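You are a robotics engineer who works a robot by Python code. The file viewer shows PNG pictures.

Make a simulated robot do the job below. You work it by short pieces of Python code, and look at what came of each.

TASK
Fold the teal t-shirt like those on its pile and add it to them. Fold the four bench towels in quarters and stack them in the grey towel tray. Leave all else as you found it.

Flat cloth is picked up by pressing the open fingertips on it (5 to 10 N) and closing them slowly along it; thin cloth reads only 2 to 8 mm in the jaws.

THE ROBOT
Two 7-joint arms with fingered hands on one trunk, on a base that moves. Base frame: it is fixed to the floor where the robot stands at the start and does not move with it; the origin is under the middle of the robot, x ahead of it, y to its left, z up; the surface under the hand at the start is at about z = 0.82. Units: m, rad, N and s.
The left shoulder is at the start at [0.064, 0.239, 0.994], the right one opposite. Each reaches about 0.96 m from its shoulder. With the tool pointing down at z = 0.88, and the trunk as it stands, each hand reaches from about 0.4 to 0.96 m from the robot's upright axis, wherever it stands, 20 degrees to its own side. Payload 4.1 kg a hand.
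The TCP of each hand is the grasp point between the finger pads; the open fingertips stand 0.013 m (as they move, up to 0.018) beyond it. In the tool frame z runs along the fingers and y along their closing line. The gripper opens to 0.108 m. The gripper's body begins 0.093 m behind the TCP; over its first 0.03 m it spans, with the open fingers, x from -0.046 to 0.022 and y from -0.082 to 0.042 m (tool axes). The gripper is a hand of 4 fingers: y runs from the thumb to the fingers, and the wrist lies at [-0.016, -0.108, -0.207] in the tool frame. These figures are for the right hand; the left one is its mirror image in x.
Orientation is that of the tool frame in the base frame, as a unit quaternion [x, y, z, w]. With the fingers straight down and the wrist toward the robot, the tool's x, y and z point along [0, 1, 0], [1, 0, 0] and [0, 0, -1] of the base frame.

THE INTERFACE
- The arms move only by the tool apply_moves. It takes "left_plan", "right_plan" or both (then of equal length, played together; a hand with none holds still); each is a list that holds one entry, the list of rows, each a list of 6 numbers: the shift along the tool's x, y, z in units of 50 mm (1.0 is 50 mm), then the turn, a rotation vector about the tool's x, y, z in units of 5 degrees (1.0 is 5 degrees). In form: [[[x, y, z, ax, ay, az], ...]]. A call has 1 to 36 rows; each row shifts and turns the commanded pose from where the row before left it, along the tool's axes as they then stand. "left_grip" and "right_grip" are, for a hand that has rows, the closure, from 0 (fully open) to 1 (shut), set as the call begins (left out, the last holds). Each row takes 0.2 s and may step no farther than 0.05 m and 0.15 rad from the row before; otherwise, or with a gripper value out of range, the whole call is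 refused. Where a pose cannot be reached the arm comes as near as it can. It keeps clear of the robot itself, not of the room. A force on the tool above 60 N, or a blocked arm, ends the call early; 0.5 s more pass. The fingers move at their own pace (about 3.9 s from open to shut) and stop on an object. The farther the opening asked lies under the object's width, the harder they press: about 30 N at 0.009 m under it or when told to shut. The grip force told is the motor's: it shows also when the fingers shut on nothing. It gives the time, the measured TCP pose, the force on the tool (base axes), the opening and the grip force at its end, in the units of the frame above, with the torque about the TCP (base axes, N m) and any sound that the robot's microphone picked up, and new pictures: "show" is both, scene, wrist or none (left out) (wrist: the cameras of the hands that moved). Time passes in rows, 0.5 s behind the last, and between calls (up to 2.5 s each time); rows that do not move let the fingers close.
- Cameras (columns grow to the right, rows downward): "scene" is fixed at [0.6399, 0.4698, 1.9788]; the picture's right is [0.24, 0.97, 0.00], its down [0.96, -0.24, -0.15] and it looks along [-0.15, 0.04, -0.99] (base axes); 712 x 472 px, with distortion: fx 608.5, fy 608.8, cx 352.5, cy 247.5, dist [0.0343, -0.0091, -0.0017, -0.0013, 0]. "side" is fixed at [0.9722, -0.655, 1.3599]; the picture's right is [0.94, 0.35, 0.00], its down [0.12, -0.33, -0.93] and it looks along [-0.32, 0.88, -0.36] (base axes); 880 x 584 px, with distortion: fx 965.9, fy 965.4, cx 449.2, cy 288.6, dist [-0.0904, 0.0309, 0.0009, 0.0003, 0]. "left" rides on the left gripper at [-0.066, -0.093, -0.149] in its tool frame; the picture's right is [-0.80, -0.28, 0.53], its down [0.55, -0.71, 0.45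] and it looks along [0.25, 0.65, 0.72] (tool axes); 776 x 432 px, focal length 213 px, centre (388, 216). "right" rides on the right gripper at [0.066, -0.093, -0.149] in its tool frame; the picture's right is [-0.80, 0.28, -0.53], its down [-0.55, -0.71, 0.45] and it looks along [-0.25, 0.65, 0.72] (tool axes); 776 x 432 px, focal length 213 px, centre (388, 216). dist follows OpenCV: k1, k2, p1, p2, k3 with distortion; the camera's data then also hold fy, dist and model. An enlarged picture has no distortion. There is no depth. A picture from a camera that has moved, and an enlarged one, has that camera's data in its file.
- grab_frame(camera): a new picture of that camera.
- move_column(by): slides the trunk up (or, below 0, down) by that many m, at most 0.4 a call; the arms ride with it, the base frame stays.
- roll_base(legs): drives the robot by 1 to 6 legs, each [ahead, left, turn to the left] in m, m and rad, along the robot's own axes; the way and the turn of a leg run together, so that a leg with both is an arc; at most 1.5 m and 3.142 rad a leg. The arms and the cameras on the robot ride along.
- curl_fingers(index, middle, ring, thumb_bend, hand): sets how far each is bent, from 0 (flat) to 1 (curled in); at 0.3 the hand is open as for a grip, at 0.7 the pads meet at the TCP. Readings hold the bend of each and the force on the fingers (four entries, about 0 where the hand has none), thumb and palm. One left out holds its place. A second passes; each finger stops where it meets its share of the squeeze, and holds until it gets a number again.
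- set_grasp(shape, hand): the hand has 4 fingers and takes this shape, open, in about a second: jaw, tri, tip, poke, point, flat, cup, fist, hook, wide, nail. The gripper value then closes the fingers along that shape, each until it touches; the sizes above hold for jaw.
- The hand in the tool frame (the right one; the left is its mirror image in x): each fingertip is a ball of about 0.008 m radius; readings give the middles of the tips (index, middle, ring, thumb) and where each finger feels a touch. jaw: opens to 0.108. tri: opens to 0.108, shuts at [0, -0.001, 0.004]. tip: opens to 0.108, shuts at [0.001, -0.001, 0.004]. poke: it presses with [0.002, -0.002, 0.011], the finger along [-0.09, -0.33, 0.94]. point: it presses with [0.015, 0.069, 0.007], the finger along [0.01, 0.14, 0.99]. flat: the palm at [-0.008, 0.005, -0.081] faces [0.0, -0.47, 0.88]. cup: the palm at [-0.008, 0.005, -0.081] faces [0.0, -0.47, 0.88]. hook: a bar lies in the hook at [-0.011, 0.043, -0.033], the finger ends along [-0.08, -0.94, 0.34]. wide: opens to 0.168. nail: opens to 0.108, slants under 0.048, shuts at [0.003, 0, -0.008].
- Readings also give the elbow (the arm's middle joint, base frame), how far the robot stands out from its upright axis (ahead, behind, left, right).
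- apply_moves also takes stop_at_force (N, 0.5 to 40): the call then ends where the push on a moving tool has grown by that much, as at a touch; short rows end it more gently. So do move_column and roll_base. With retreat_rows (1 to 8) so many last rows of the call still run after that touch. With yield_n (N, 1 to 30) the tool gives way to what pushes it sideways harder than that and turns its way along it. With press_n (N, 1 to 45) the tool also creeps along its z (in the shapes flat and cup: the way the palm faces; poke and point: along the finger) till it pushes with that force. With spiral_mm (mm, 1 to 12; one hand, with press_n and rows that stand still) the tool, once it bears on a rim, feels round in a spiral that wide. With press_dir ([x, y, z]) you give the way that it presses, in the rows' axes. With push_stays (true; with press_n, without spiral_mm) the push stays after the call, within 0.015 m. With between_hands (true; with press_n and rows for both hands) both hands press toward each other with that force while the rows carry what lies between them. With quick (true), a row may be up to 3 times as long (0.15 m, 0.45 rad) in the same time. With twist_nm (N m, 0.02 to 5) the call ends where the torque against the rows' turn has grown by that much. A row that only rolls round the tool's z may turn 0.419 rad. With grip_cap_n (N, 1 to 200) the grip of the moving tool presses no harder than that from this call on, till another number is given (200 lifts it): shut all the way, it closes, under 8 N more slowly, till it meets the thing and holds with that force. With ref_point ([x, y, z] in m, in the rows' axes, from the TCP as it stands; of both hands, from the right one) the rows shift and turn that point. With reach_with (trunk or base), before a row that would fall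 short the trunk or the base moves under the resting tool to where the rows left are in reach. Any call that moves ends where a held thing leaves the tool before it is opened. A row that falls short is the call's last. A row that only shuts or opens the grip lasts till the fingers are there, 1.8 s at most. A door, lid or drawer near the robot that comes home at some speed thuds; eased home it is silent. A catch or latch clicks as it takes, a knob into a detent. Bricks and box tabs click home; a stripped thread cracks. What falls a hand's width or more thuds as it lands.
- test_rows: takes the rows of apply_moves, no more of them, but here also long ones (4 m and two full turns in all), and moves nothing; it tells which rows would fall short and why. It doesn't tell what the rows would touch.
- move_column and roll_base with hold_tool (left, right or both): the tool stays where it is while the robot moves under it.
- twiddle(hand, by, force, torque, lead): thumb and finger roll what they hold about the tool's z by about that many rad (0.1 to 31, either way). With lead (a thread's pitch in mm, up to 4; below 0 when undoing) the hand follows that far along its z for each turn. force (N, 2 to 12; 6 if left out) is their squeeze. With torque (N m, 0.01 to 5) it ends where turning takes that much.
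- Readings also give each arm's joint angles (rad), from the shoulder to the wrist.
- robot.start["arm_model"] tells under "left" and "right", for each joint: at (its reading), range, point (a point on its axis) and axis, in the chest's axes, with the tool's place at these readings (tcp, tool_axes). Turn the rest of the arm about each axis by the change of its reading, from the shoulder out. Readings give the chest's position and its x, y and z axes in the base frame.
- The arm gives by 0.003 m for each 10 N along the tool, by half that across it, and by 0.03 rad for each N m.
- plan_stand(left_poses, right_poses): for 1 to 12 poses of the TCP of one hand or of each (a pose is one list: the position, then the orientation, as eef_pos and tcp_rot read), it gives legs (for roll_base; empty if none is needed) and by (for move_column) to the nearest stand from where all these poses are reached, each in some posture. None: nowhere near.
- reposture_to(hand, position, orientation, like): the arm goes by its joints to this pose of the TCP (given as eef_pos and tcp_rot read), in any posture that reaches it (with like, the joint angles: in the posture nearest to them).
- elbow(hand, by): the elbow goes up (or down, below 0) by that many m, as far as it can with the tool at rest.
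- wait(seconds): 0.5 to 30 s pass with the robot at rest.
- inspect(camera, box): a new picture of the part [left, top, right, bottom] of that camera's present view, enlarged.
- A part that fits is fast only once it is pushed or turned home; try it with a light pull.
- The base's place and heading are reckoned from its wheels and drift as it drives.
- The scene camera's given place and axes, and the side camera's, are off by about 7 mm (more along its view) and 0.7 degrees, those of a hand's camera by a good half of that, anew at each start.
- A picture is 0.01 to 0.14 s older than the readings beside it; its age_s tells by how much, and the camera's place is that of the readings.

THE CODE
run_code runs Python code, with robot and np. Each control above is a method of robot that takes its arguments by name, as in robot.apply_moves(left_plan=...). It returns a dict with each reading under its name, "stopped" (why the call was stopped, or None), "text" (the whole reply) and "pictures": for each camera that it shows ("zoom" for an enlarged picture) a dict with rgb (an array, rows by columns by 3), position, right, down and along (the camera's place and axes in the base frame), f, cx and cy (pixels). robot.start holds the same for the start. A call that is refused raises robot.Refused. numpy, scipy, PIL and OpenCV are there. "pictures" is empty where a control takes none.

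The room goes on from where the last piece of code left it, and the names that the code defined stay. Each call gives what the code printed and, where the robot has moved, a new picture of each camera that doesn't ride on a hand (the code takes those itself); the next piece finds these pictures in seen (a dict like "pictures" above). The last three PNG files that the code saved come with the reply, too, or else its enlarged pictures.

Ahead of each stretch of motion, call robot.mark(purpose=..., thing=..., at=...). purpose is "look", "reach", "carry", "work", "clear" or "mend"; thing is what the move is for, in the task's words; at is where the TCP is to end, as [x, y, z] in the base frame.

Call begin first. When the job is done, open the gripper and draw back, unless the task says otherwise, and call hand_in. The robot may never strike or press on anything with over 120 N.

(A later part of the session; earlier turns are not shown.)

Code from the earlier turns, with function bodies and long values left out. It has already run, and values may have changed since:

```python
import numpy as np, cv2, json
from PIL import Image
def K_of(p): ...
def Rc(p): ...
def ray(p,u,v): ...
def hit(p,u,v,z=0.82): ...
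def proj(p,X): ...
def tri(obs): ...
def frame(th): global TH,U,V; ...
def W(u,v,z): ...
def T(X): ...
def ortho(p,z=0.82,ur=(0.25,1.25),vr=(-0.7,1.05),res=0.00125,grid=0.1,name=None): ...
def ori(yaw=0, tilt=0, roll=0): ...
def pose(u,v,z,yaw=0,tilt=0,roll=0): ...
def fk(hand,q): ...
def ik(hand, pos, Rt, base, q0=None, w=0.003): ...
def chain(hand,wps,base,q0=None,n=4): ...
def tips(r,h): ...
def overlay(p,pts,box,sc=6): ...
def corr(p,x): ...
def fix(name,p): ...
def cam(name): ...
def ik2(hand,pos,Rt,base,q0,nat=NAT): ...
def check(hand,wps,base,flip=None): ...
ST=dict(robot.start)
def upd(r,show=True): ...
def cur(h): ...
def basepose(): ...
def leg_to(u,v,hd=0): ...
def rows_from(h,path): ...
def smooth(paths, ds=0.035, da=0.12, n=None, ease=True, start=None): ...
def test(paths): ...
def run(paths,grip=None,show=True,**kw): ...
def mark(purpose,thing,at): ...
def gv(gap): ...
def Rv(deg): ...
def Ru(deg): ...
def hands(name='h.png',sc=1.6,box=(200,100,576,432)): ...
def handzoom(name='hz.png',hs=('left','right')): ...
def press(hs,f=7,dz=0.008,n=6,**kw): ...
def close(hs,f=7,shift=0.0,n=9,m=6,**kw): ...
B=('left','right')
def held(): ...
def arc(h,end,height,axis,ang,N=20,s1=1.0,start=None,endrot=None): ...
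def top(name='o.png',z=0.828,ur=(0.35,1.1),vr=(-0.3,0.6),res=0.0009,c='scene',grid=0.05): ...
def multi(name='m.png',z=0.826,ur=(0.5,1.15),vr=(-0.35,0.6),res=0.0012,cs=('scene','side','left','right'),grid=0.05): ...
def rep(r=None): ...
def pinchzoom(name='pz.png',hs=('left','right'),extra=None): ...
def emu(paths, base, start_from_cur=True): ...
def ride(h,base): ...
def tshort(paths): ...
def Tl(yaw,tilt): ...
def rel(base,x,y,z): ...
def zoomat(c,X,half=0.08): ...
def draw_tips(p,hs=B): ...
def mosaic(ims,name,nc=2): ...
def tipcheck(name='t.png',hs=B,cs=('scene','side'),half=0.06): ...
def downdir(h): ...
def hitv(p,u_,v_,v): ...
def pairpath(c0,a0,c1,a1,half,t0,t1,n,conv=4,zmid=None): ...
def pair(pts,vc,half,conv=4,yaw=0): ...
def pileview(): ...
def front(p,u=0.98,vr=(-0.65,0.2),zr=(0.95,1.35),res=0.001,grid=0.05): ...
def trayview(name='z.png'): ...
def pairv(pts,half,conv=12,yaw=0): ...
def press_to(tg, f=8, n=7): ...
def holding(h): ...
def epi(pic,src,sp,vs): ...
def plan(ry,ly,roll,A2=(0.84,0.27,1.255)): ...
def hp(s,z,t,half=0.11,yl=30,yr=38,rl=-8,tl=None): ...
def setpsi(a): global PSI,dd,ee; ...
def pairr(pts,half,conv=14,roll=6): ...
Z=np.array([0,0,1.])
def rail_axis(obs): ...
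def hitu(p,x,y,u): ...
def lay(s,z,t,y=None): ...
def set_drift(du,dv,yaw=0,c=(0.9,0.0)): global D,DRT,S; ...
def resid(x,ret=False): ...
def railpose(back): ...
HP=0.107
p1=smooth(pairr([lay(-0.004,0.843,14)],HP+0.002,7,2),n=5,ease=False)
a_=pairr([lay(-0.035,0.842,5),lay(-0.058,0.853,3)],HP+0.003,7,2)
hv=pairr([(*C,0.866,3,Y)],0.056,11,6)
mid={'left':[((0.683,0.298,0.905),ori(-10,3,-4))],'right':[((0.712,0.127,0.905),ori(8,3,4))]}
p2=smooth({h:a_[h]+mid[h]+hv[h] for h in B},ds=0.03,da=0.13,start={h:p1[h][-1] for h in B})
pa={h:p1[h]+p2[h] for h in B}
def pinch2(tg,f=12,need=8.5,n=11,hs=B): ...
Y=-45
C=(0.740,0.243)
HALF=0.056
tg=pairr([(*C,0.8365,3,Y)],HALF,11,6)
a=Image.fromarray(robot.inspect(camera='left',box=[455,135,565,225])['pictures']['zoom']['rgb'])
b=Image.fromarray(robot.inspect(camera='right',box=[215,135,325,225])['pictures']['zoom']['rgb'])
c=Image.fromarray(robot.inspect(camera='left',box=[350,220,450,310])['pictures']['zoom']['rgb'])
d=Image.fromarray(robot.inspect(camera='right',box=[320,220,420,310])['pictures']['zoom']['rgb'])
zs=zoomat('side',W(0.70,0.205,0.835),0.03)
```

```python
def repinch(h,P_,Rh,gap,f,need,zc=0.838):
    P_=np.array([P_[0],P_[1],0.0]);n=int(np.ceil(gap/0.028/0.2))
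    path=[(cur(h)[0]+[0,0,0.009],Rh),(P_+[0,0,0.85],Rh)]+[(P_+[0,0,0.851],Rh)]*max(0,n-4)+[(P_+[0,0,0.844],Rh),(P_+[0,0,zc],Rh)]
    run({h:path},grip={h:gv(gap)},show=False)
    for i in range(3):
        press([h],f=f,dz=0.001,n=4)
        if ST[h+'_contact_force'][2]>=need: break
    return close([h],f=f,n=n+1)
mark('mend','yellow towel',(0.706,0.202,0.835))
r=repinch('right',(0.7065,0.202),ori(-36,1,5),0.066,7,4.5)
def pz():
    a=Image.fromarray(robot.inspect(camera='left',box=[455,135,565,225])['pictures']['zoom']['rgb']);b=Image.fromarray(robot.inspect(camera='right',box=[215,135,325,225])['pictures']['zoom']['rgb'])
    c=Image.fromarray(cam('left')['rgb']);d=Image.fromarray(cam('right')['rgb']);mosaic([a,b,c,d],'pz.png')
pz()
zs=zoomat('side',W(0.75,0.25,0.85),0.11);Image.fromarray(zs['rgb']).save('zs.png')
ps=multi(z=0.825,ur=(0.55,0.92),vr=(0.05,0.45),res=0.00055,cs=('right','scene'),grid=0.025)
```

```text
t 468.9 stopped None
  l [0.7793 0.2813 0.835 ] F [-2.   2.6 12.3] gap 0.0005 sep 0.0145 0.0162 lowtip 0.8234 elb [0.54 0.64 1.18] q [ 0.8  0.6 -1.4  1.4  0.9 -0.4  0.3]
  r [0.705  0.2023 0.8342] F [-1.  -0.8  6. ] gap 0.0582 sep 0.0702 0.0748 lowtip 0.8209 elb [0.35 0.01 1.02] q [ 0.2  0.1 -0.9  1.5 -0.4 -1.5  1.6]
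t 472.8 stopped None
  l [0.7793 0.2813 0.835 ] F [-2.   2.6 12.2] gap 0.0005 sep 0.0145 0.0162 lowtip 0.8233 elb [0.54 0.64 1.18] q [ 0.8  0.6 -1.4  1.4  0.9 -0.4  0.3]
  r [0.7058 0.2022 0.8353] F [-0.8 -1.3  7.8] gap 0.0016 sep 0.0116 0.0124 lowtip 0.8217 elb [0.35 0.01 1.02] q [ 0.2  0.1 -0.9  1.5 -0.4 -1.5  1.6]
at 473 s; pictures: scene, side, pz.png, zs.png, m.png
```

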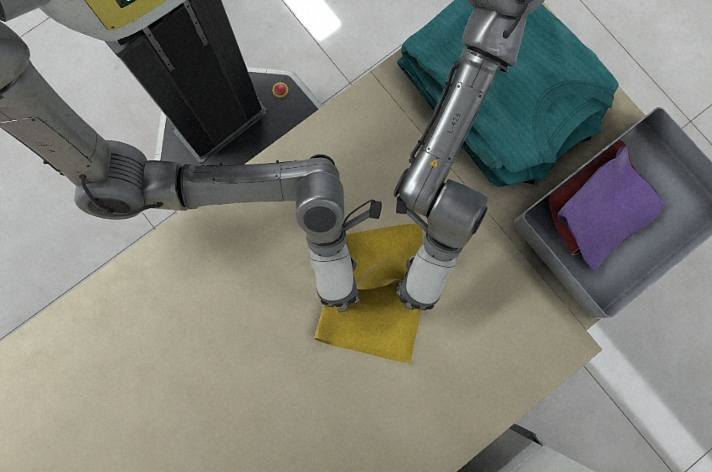

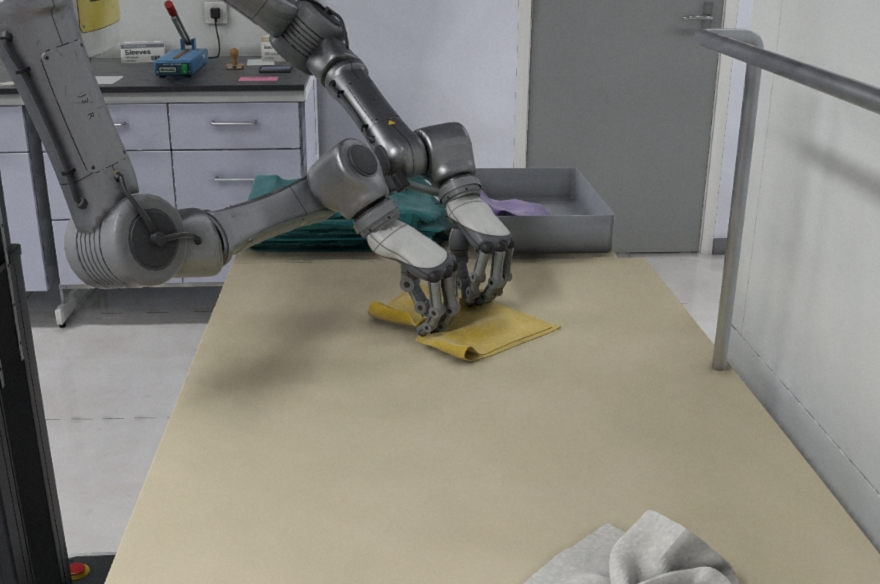

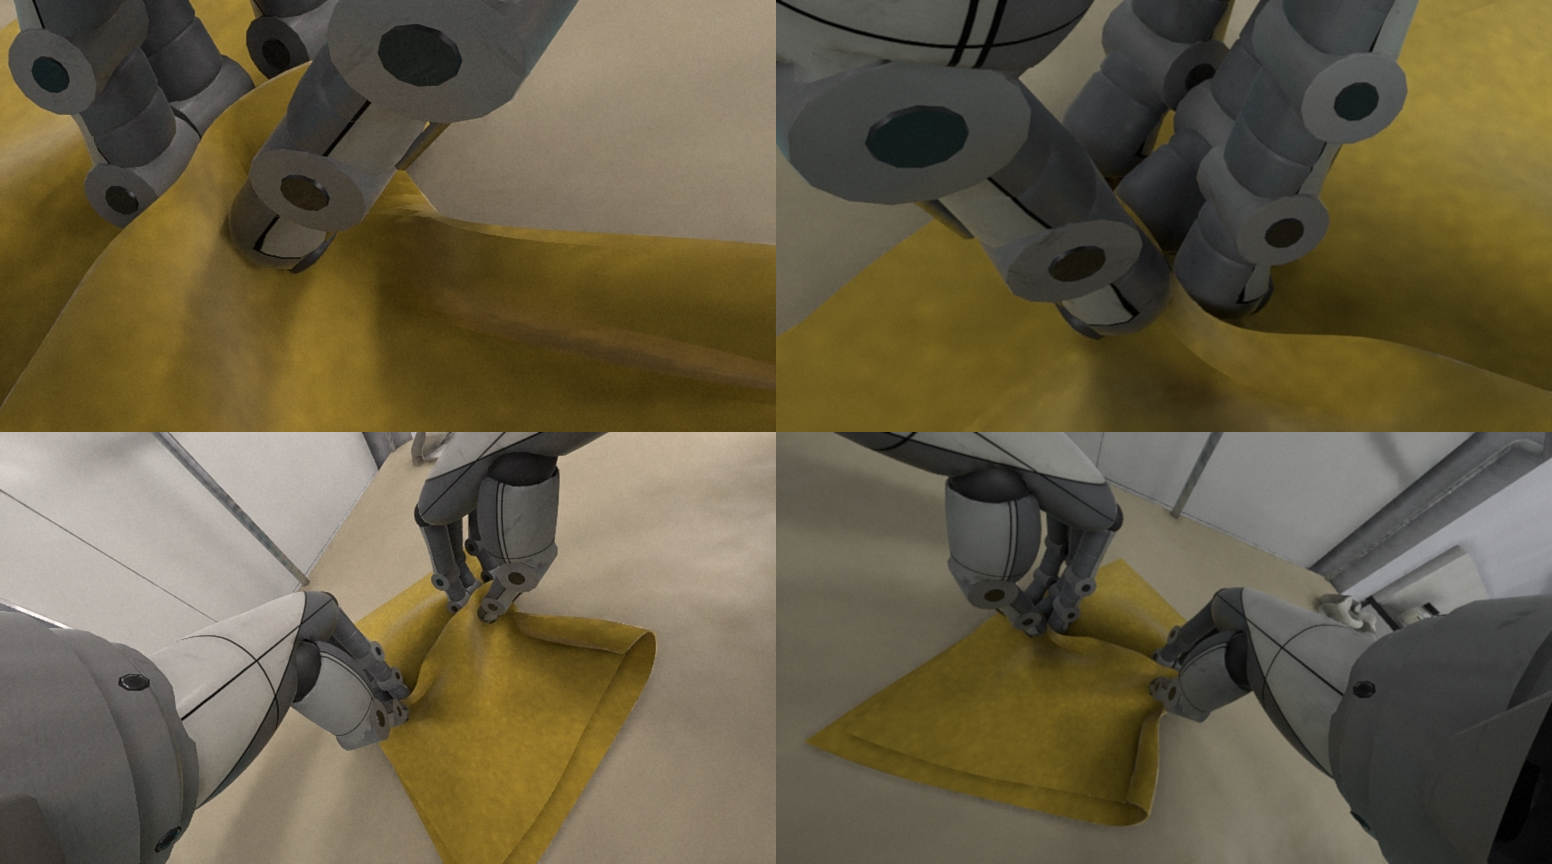

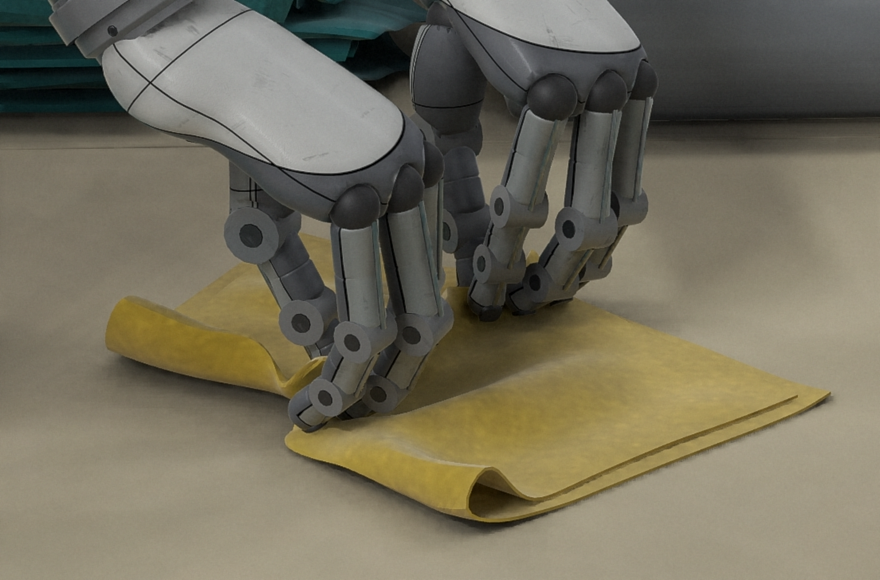

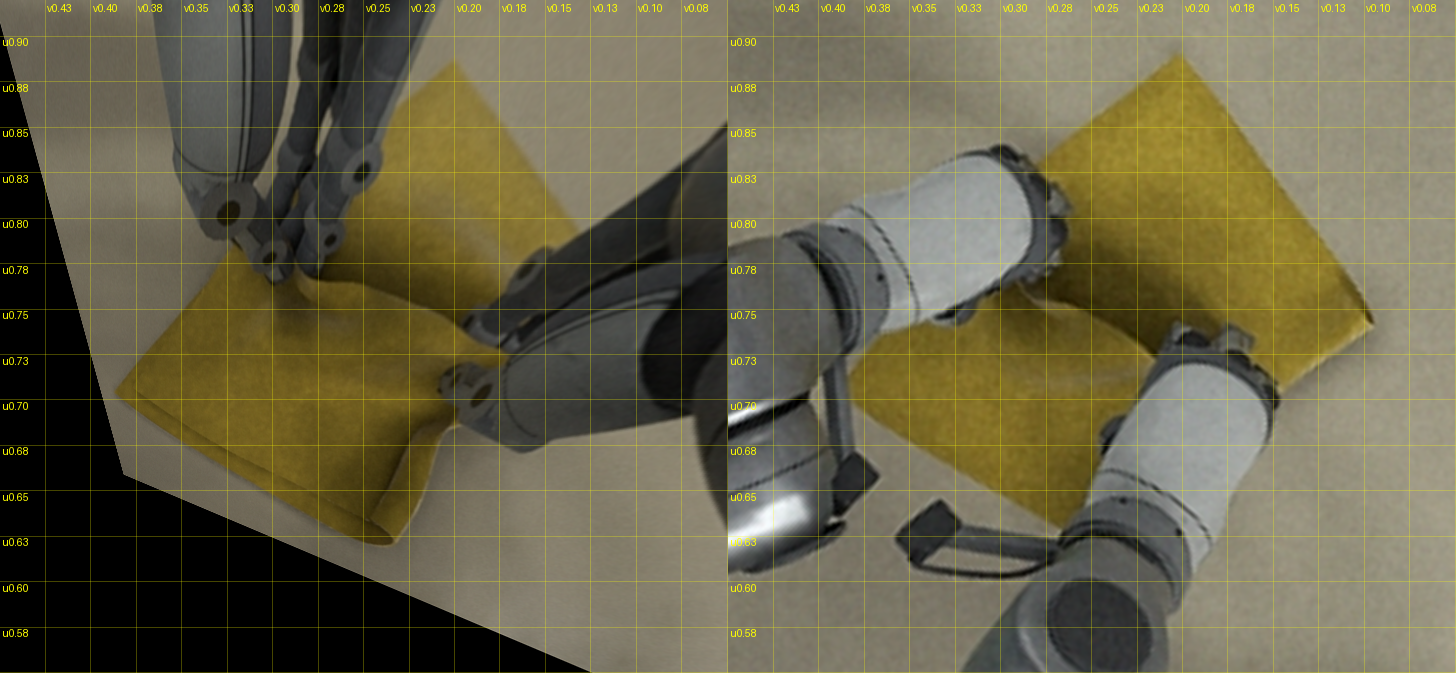

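```python
mark('mend','yellow towel',(0.783,0.279,0.836))
r=repinch('left',(0.783,0.279),ori(-54,1.5,-5),0.06,9,7)
pz()
zs=zoomat('side',W(0.75,0.25,0.85),0.11);Image.fromarray(zs['rgb']).save('zs.png')
ps=multi(z=0.825,ur=(0.55,0.92),vr=(0.05,0.45),res=0.00055,cs=('right','scene'),grid=0.025)
```

```text
t 476.8 stopped None
  l [0.7828 0.2794 0.8364] F [-1.1  1.9 10.2] gap 0.0611 sep 0.0756 0.0753 lowtip 0.8235 elb [0.54 0.63 1.17] q [ 0.8  0.5 -1.4  1.4  0.8 -0.5  0.3]
  r [0.706  0.2025 0.8356] F [-1.  -0.5  8.8] gap 0.0 sep 0.0113 0.0102 lowtip 0.8222 elb [0.35 0.01 1.02] q [ 0.2  0.1 -0.9  1.5 -0.4 -1.5  1.6]
t 482.1 stopped None
  l [0.7825 0.2785 0.8371] F [-0.8 -0.2  9.5] gap 0.0 sep 0.0157 0.0173 lowtip 0.8239 elb [0.54 0.63 1.17] q [ 0.8  0.5 -1.4  1.4  0.8 -0.5  0.3]
  r [0.706  0.2026 0.8356] F [-1.   0.   8.5] gap 0.0 sep 0.0113 0.0102 lowtip 0.8221 elb [0.35 0.01 1.02] q [ 0.2  0.1 -0.9  1.5 -0.4 -1.5  1.6]
at 482 s; pictures: scene, side, pz.png, zs.png, m.png
```

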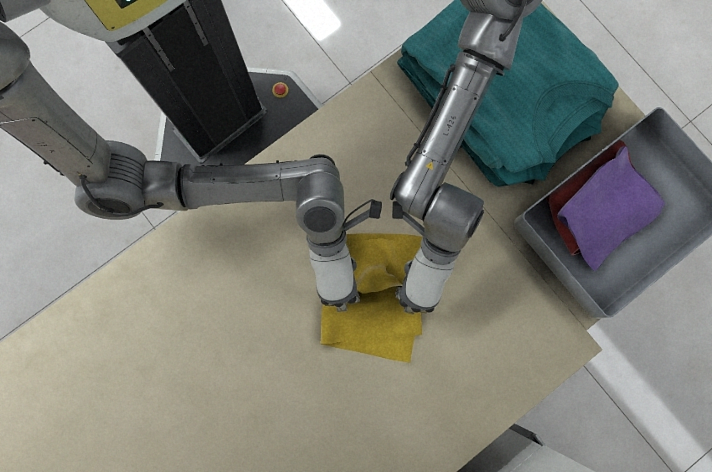

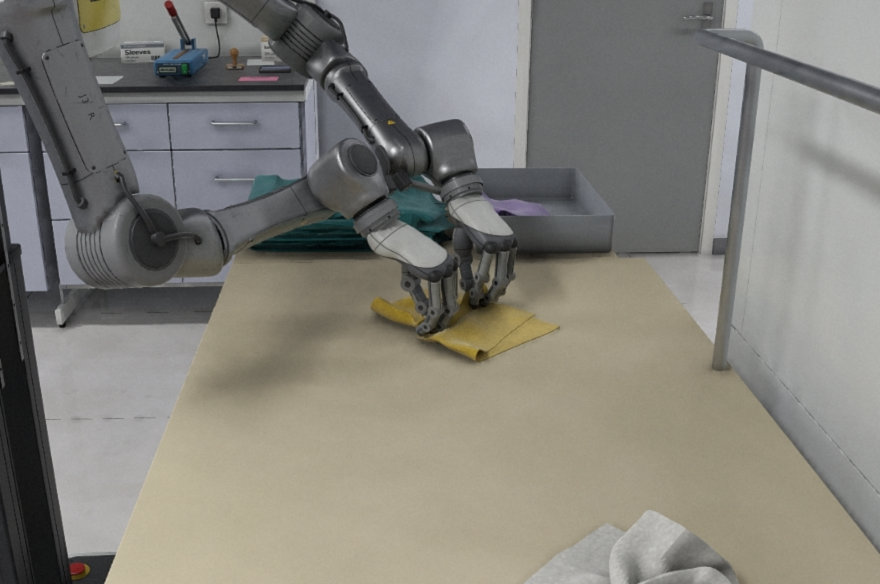

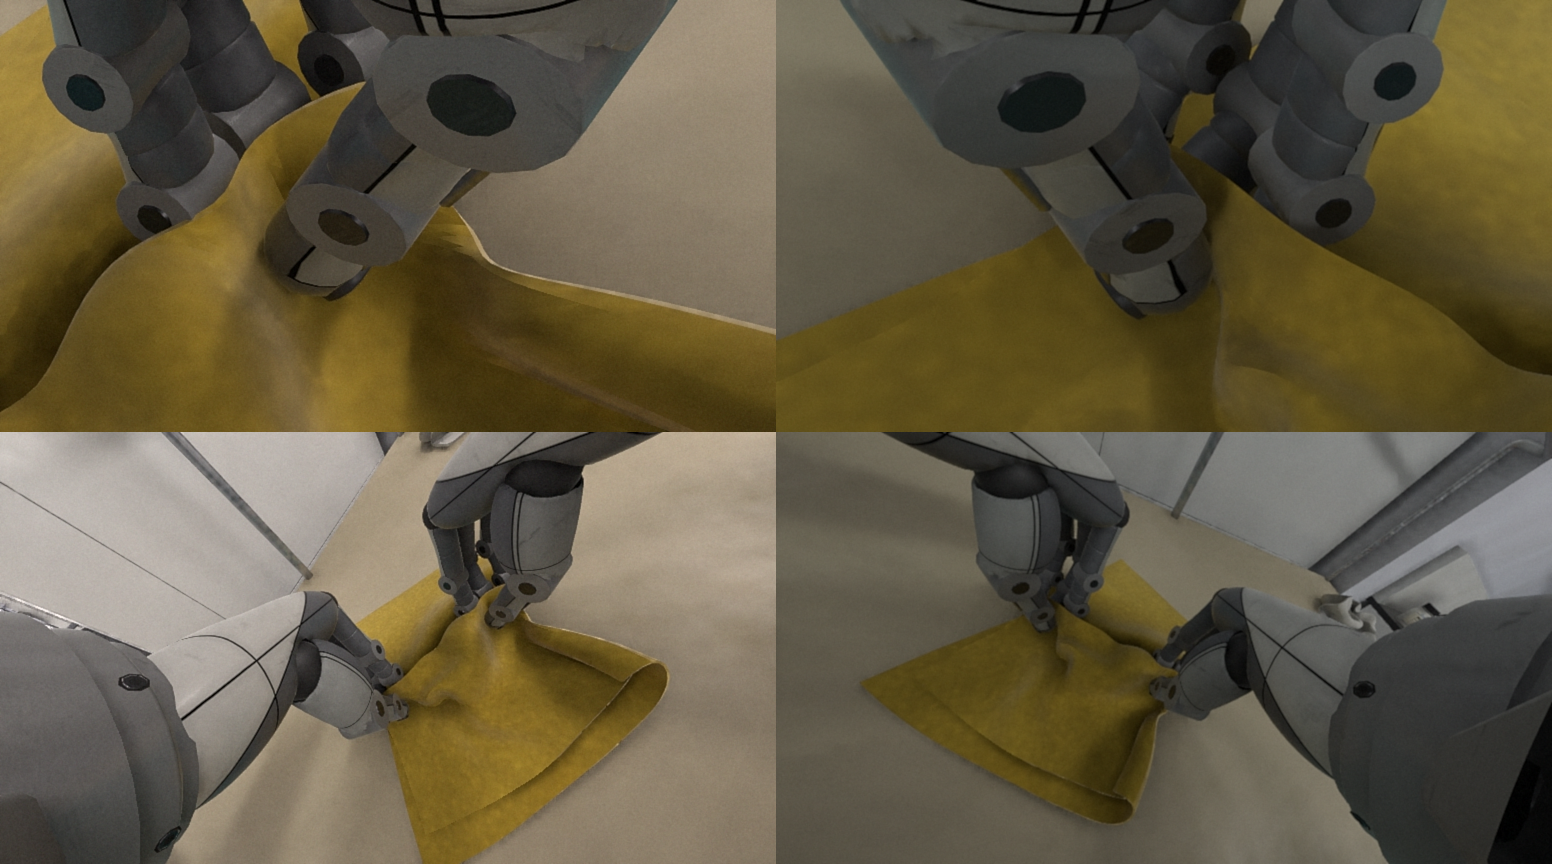

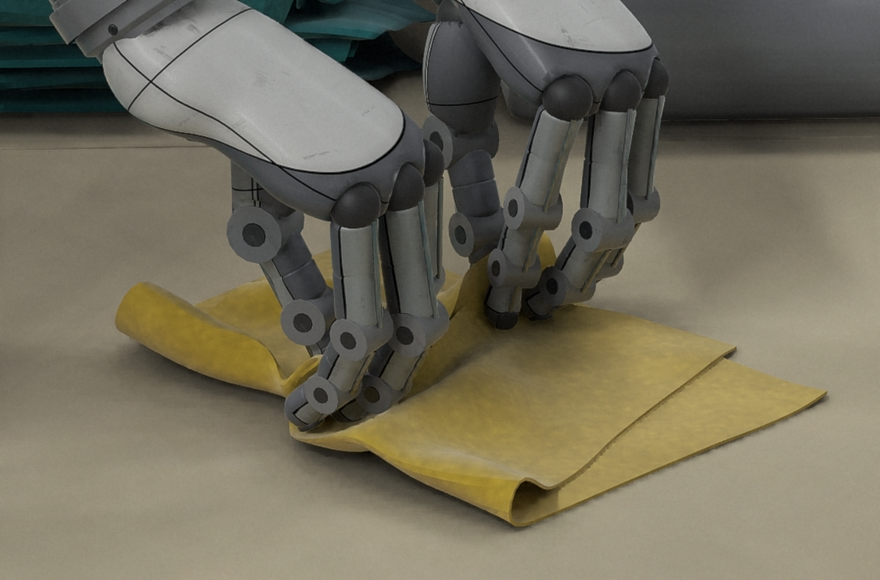

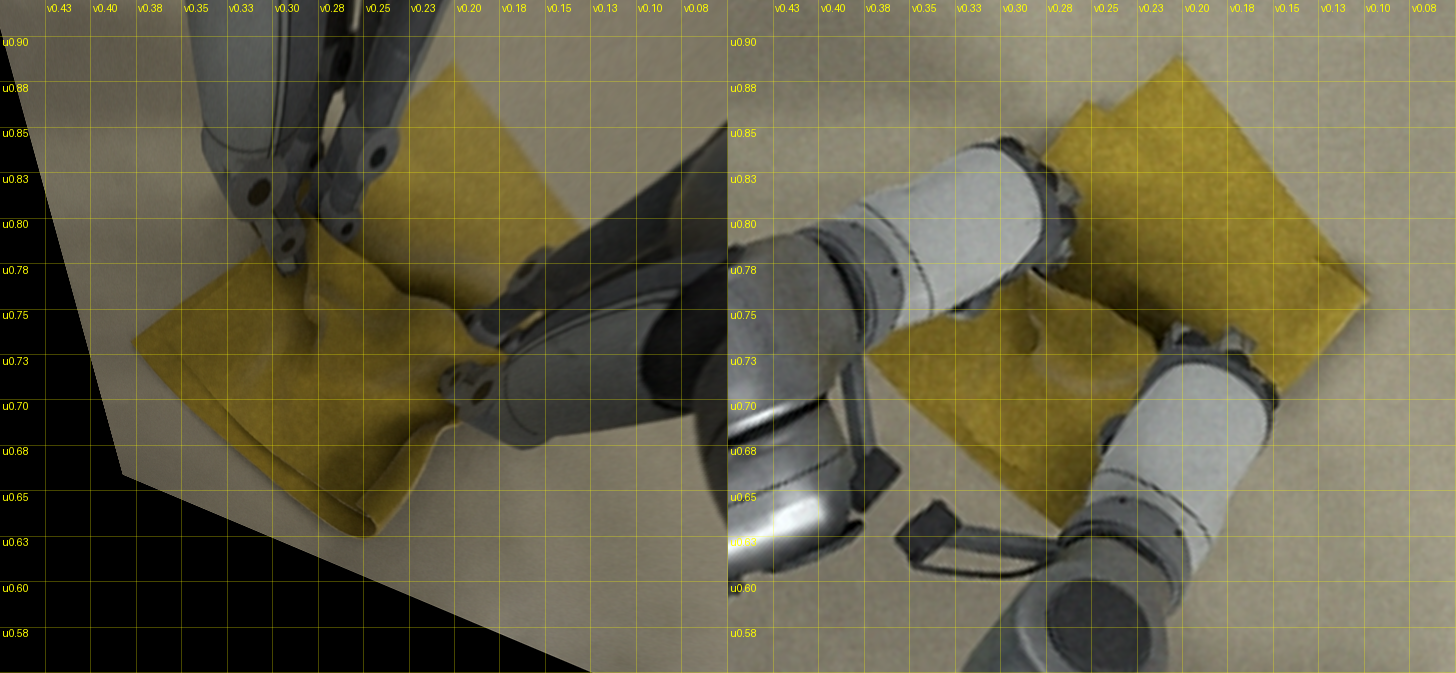

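```python
def incl(rp,yaw,ang,L,tilt,rollL,rollR=3,conv=9):
    d=np.array([-np.sin(np.radians(yaw)),np.cos(np.radians(yaw)),0]);rp=np.array(rp)
    lp=rp+L*(np.cos(np.radians(ang))*d-np.sin(np.radians(ang))*Z)
    return (lp,ori(yaw-conv,tilt,rollL)),(rp,ori(yaw+conv,tilt,rollR))
seq=[incl((0.708,0.203,0.90),-45,2,0.108,2,-7,5),incl((0.765,0.215,1.04),-35,20,0.107,7,-22,3),incl((0.868,0.245,1.135),-18,50,0.106,12,-45,0,7)]
pa=smooth({'left':[s_[0] for s_ in seq],'right':[s_[1] for s_ in seq]},ds=0.033)
if tshort(pa):
    mark('mend','yellow towel',seq[-1][0][0])
    r=run(pa)
    zs=zoomat('side',W(0.88,0.28,1.04),0.13);Image.fromarray(zs['rgb']).save('zs.png')
    hands()
    b=zoomat('scene',W(0.88,0.28,1.03),0.12);Image.fromarray(b['rgb']).save('b.png')
```

```text
13 every row is in reach
t 485.9 stopped None
  l [0.8899 0.3086 1.0513] F [0.2 1.7 4.7] gap 0.0 sep 0.0176 0.0173 lowtip 1.0242 elb [0.55 0.69 1.24] q [ 0.9  0.7 -1.   1.5  1.7 -0.5  0.2]
  r [0.8681 0.2433 1.1321] F [ 0.3  0.9 -3.8] gap 0.0 sep 0.0113 0.0102 lowtip 1.1212 elb [0.55 0.01 1.15] q [ 0.8  0.2 -0.8  1.7 -0.  -1.7  1.1]
at 487 s; pictures: scene, side, zs.png, h.png, b.png
```

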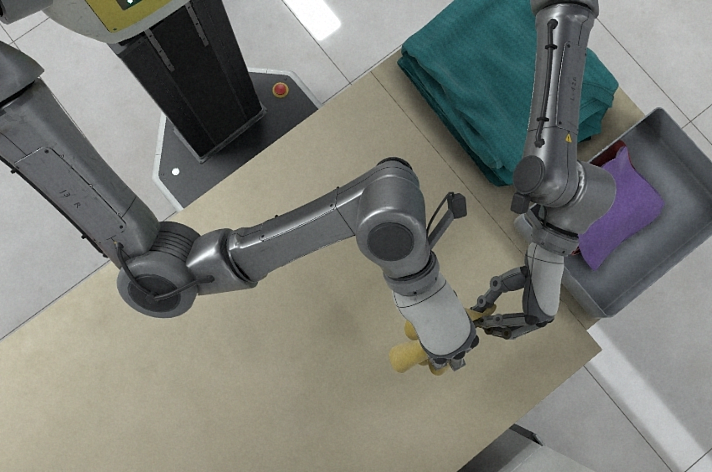

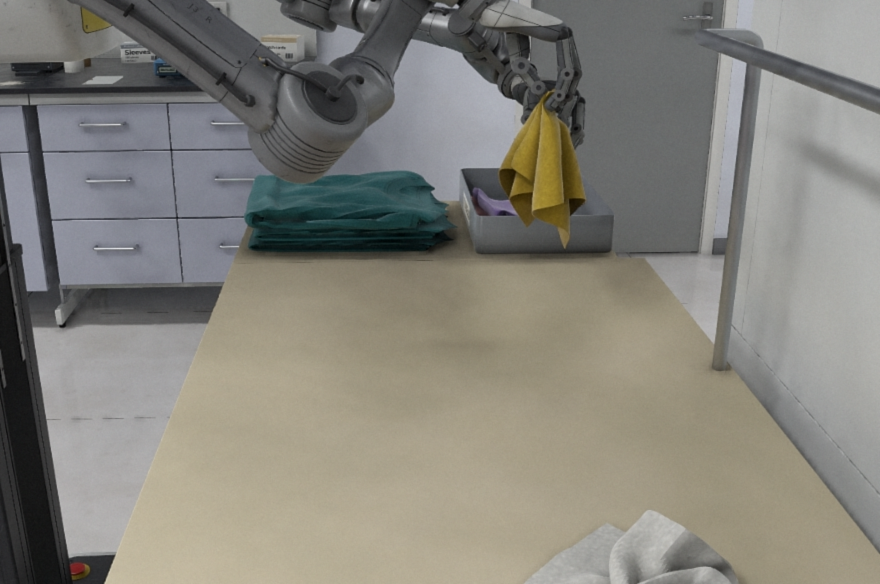

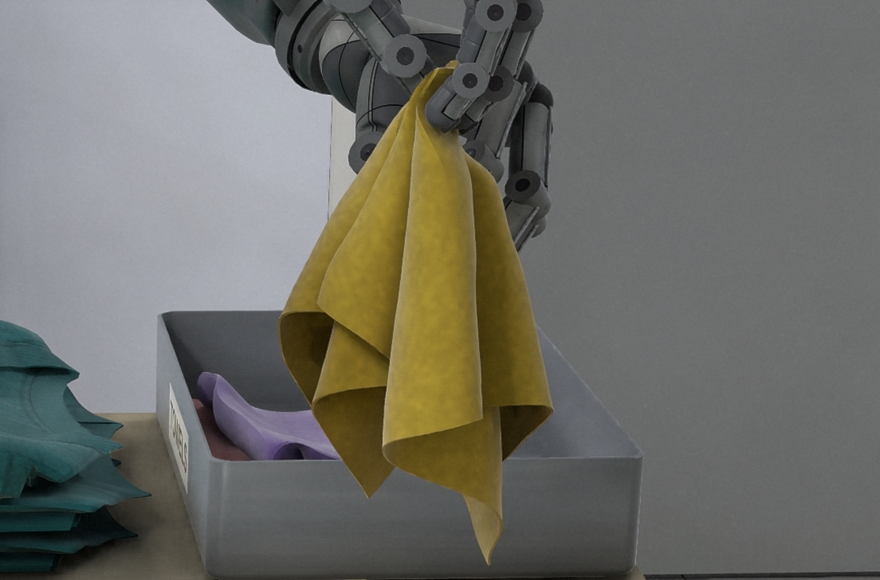

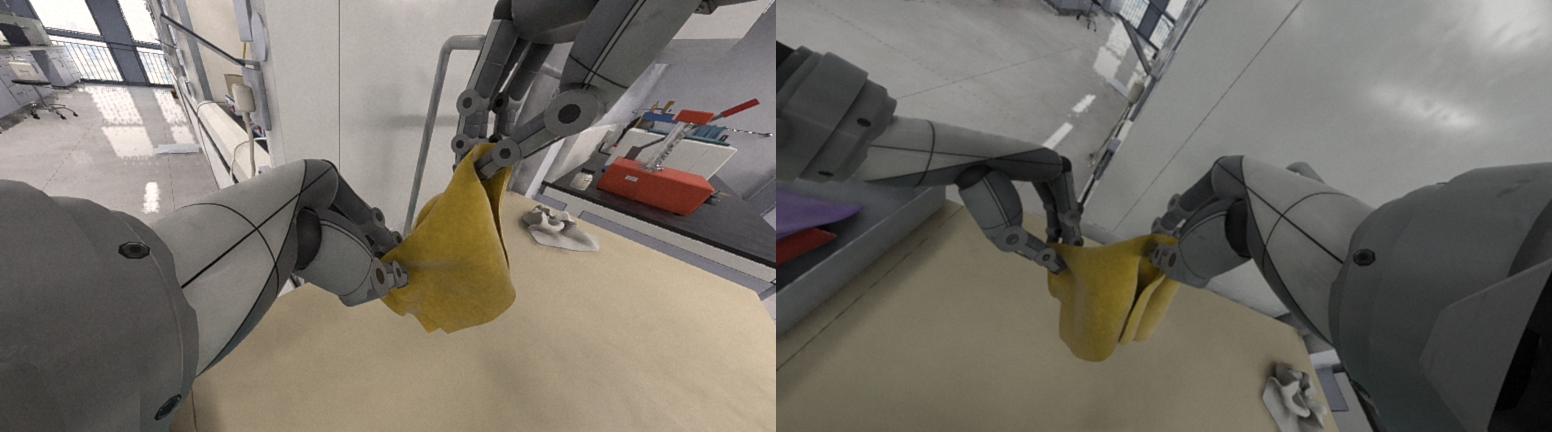

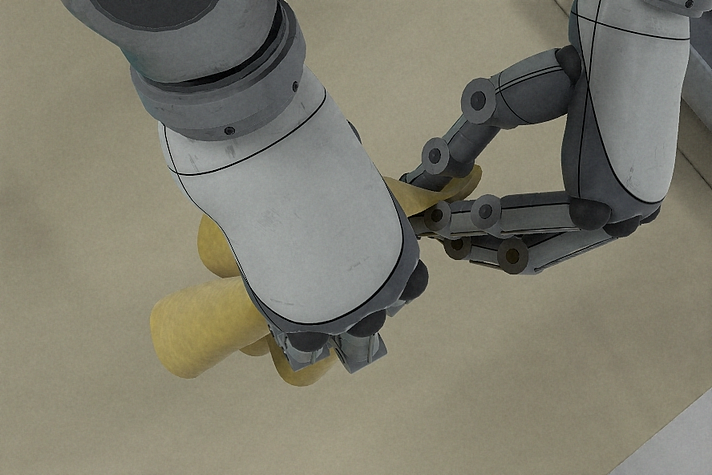

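```python
r=upd(robot.apply_moves(left_plan=[[[0]*6]],left_grip=gv(0.05)))
zs=zoomat('side',W(0.88,0.28,1.04),0.13);Image.fromarray(zs['rgb']).save('zs.png')
zl=fix('left',robot.inspect(camera='left',box=[330,130,570,370])['pictures']['zoom']);zr=fix('right',robot.inspect(camera='right',box=[210,190,440,400])['pictures']['zoom'])
mosaic([Image.fromarray(zl['rgb']),Image.fromarray(zr['rgb'])],'z2.png')
b=zoomat('scene',W(0.88,0.28,1.03),0.12);Image.fromarray(b['rgb']).save('b.png')
```

```text
t 488.1 stopped None
  l [0.8899 0.3088 1.051 ] F [0.1 2.  3.7] gap 0.0502 sep 0.0653 0.0669 lowtip 1.0295 elb [0.55 0.69 1.24] q [ 0.9  0.7 -1.   1.5  1.7 -0.5  0.2]
  r [0.8682 0.2436 1.1323] F [ 0.4  0.6 -2.8] gap 0.0 sep 0.0113 0.0102 lowtip 1.1214 elb [0.55 0.01 1.15] q [ 0.8  0.2 -0.8  1.7 -0.  -1.7  1.1]
at 490 s; pictures: scene, side, zs.png, z2.png, b.png
```

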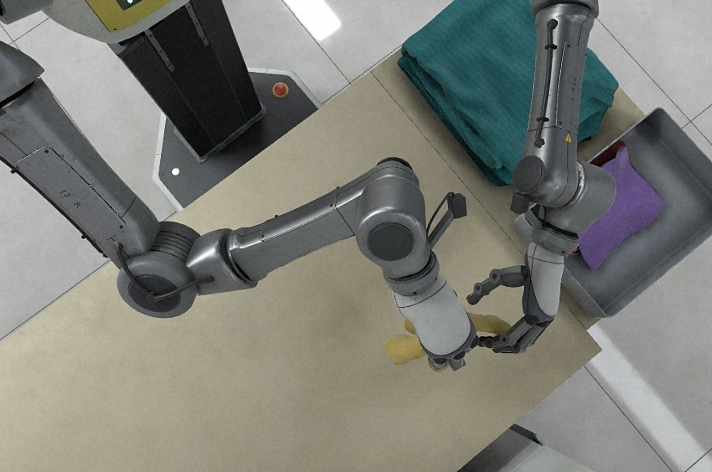

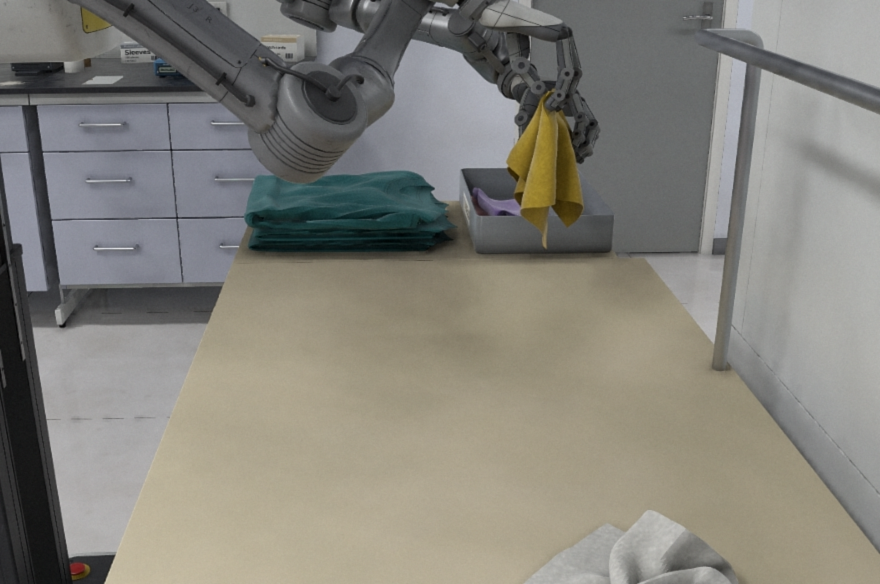

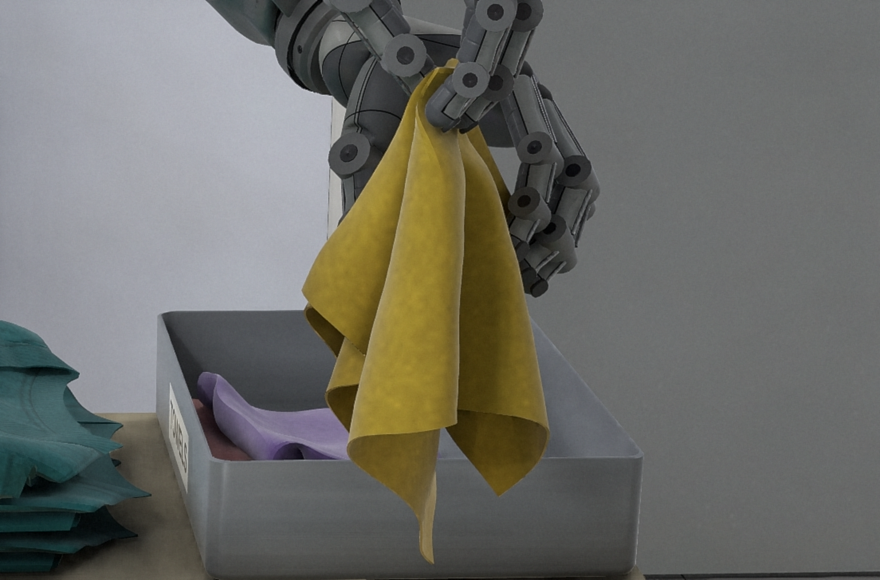

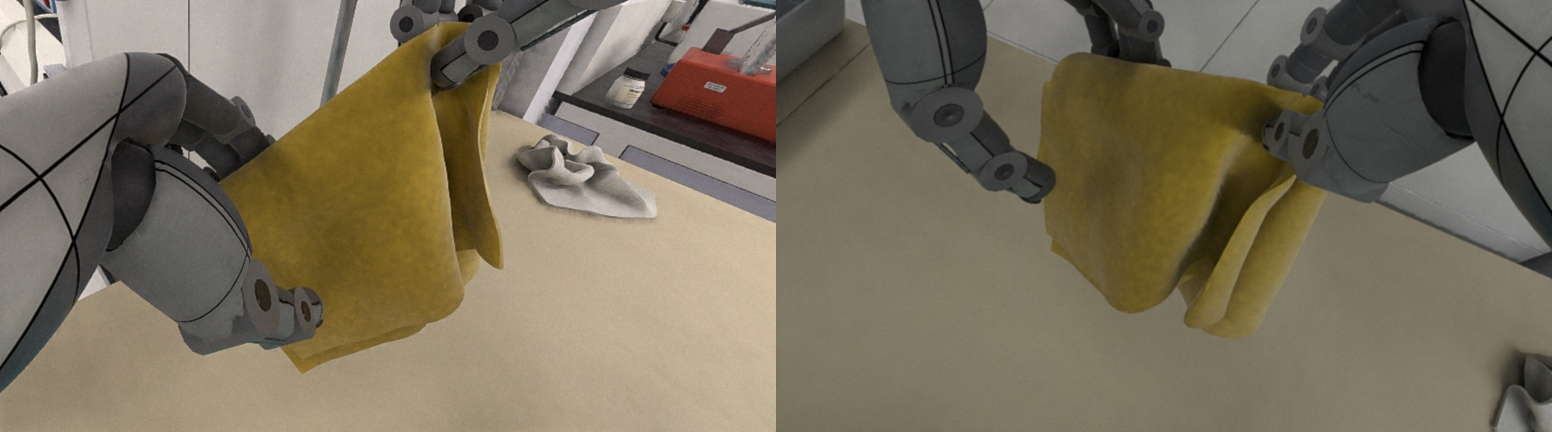

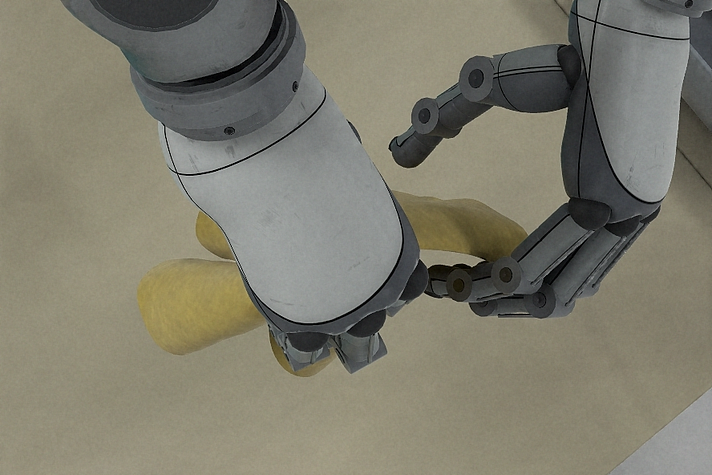

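```python
print(rep(ST) if False else '')
for h in ('left','right'):
    p,R=cur(h); print(h,T(p), holding(h))
hands()
tipcheck()
```

```text
left [ 0.9383 -0.0831  1.051 ] True
right [ 0.8917 -0.1337  1.1323] True
at 490 s; pictures: h.png, t.png
```

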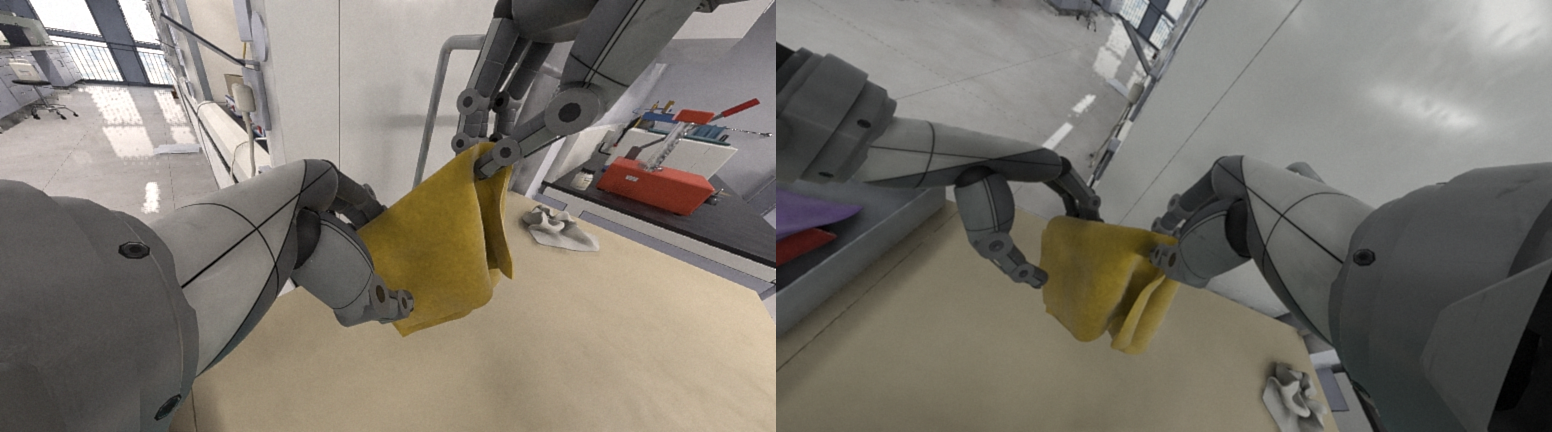

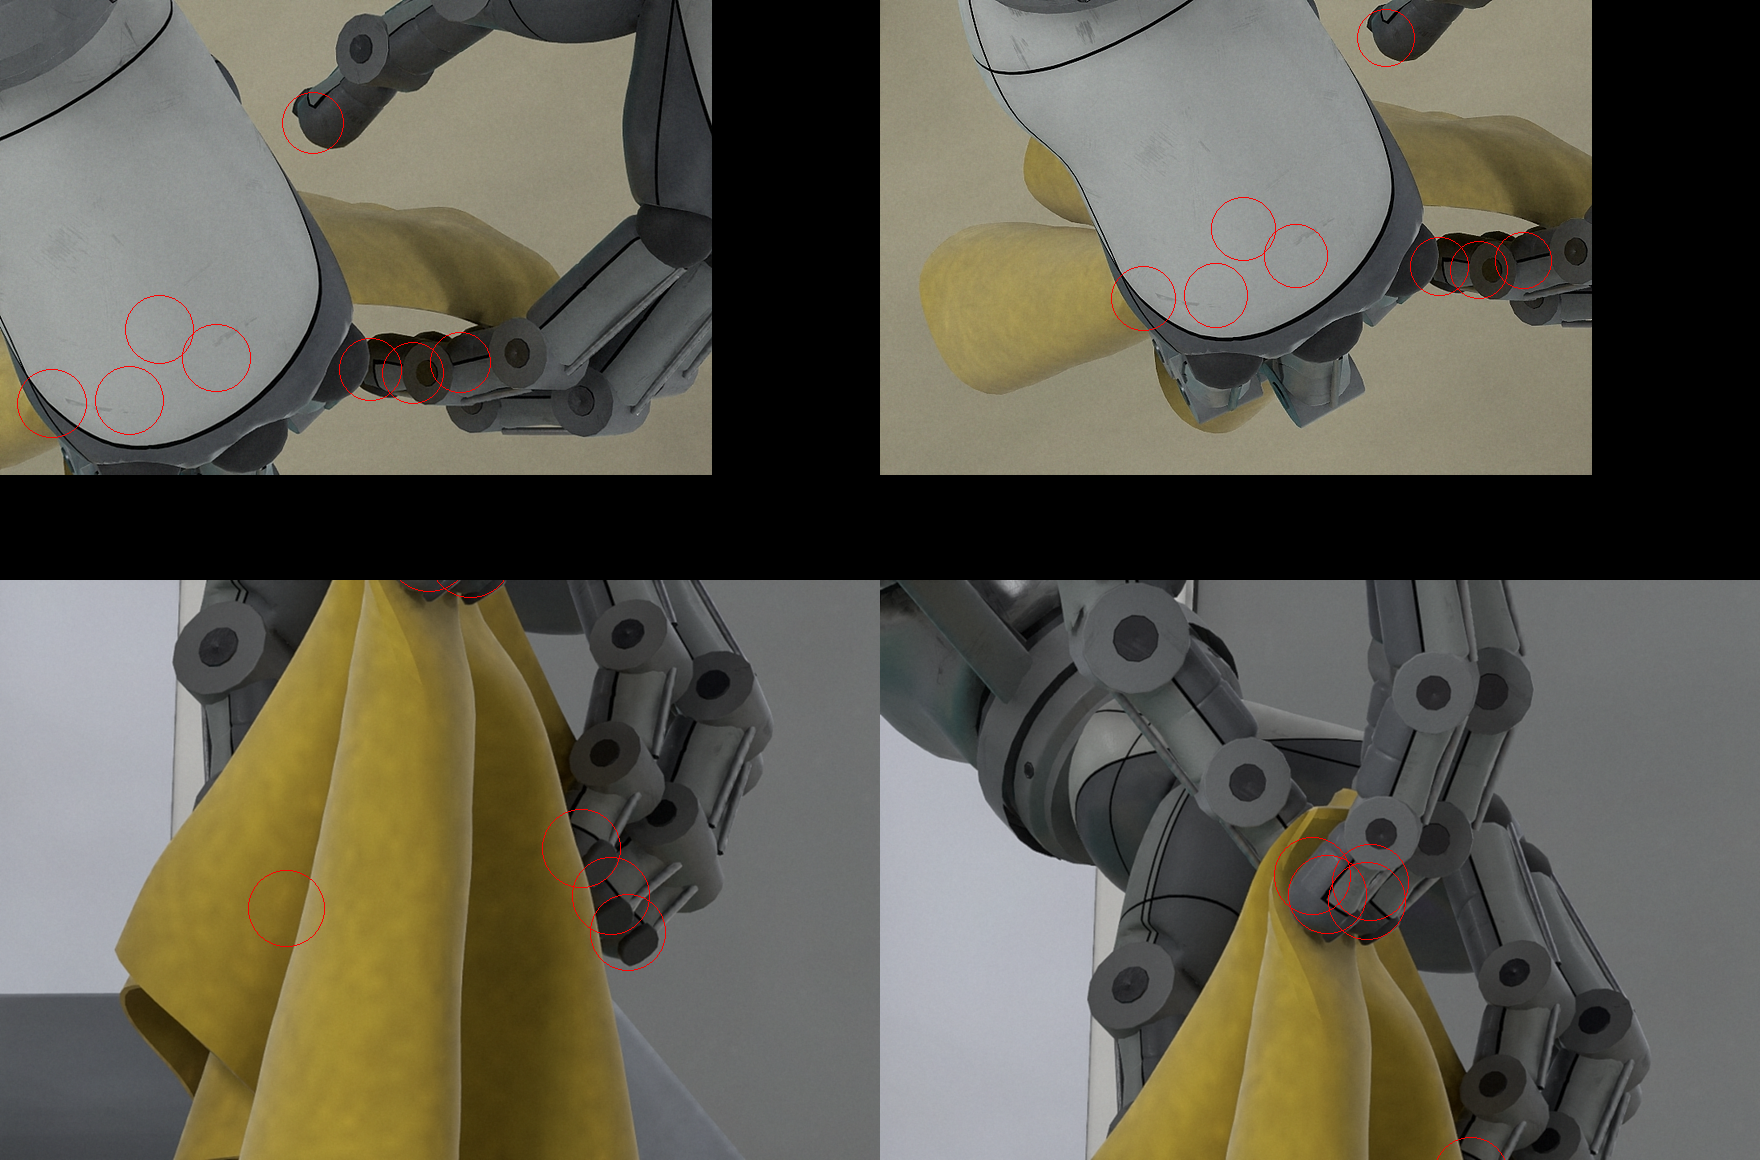

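```python
for h in B:
    p,R=cur(h); print(h,p)
print(tips(ST,'left'))
```

```text
left [0.8899 0.3088 1.051 ]
right [0.8682 0.2436 1.1323]
[[0.7159 0.6379 1.0602]
 [0.7202 0.6504 1.048 ]
 [0.7216 0.6651 1.0375]
 [0.6533 0.6464 1.0406]]
at 490 s; pictures: none, as the robot has not moved
```

```python
from PIL import ImageDraw
X=np.array(ST['left_eef_pos'])
ims=[]
pics={}
for c in ('left','right','side','scene'):
    p=zoomat(c,X,0.10); pics[c]=p
    I=draw_tips(p); d=ImageDraw.Draw(I); q=proj(p,X)[0]; d.line([q[0]-8,q[1],q[0]+8,q[1]],fill=(0,0,255),width=2); d.line([q[0],q[1]-8,q[0],q[1]+8],fill=(0,0,255),width=2)
    ims.append(I)
mosaic(ims,'z.png')
print([i.size for i in ims])
```

```text
[(776, 432), (776, 432), (880, 580), (712, 475)]
at 490 s; pictures: z.png
```

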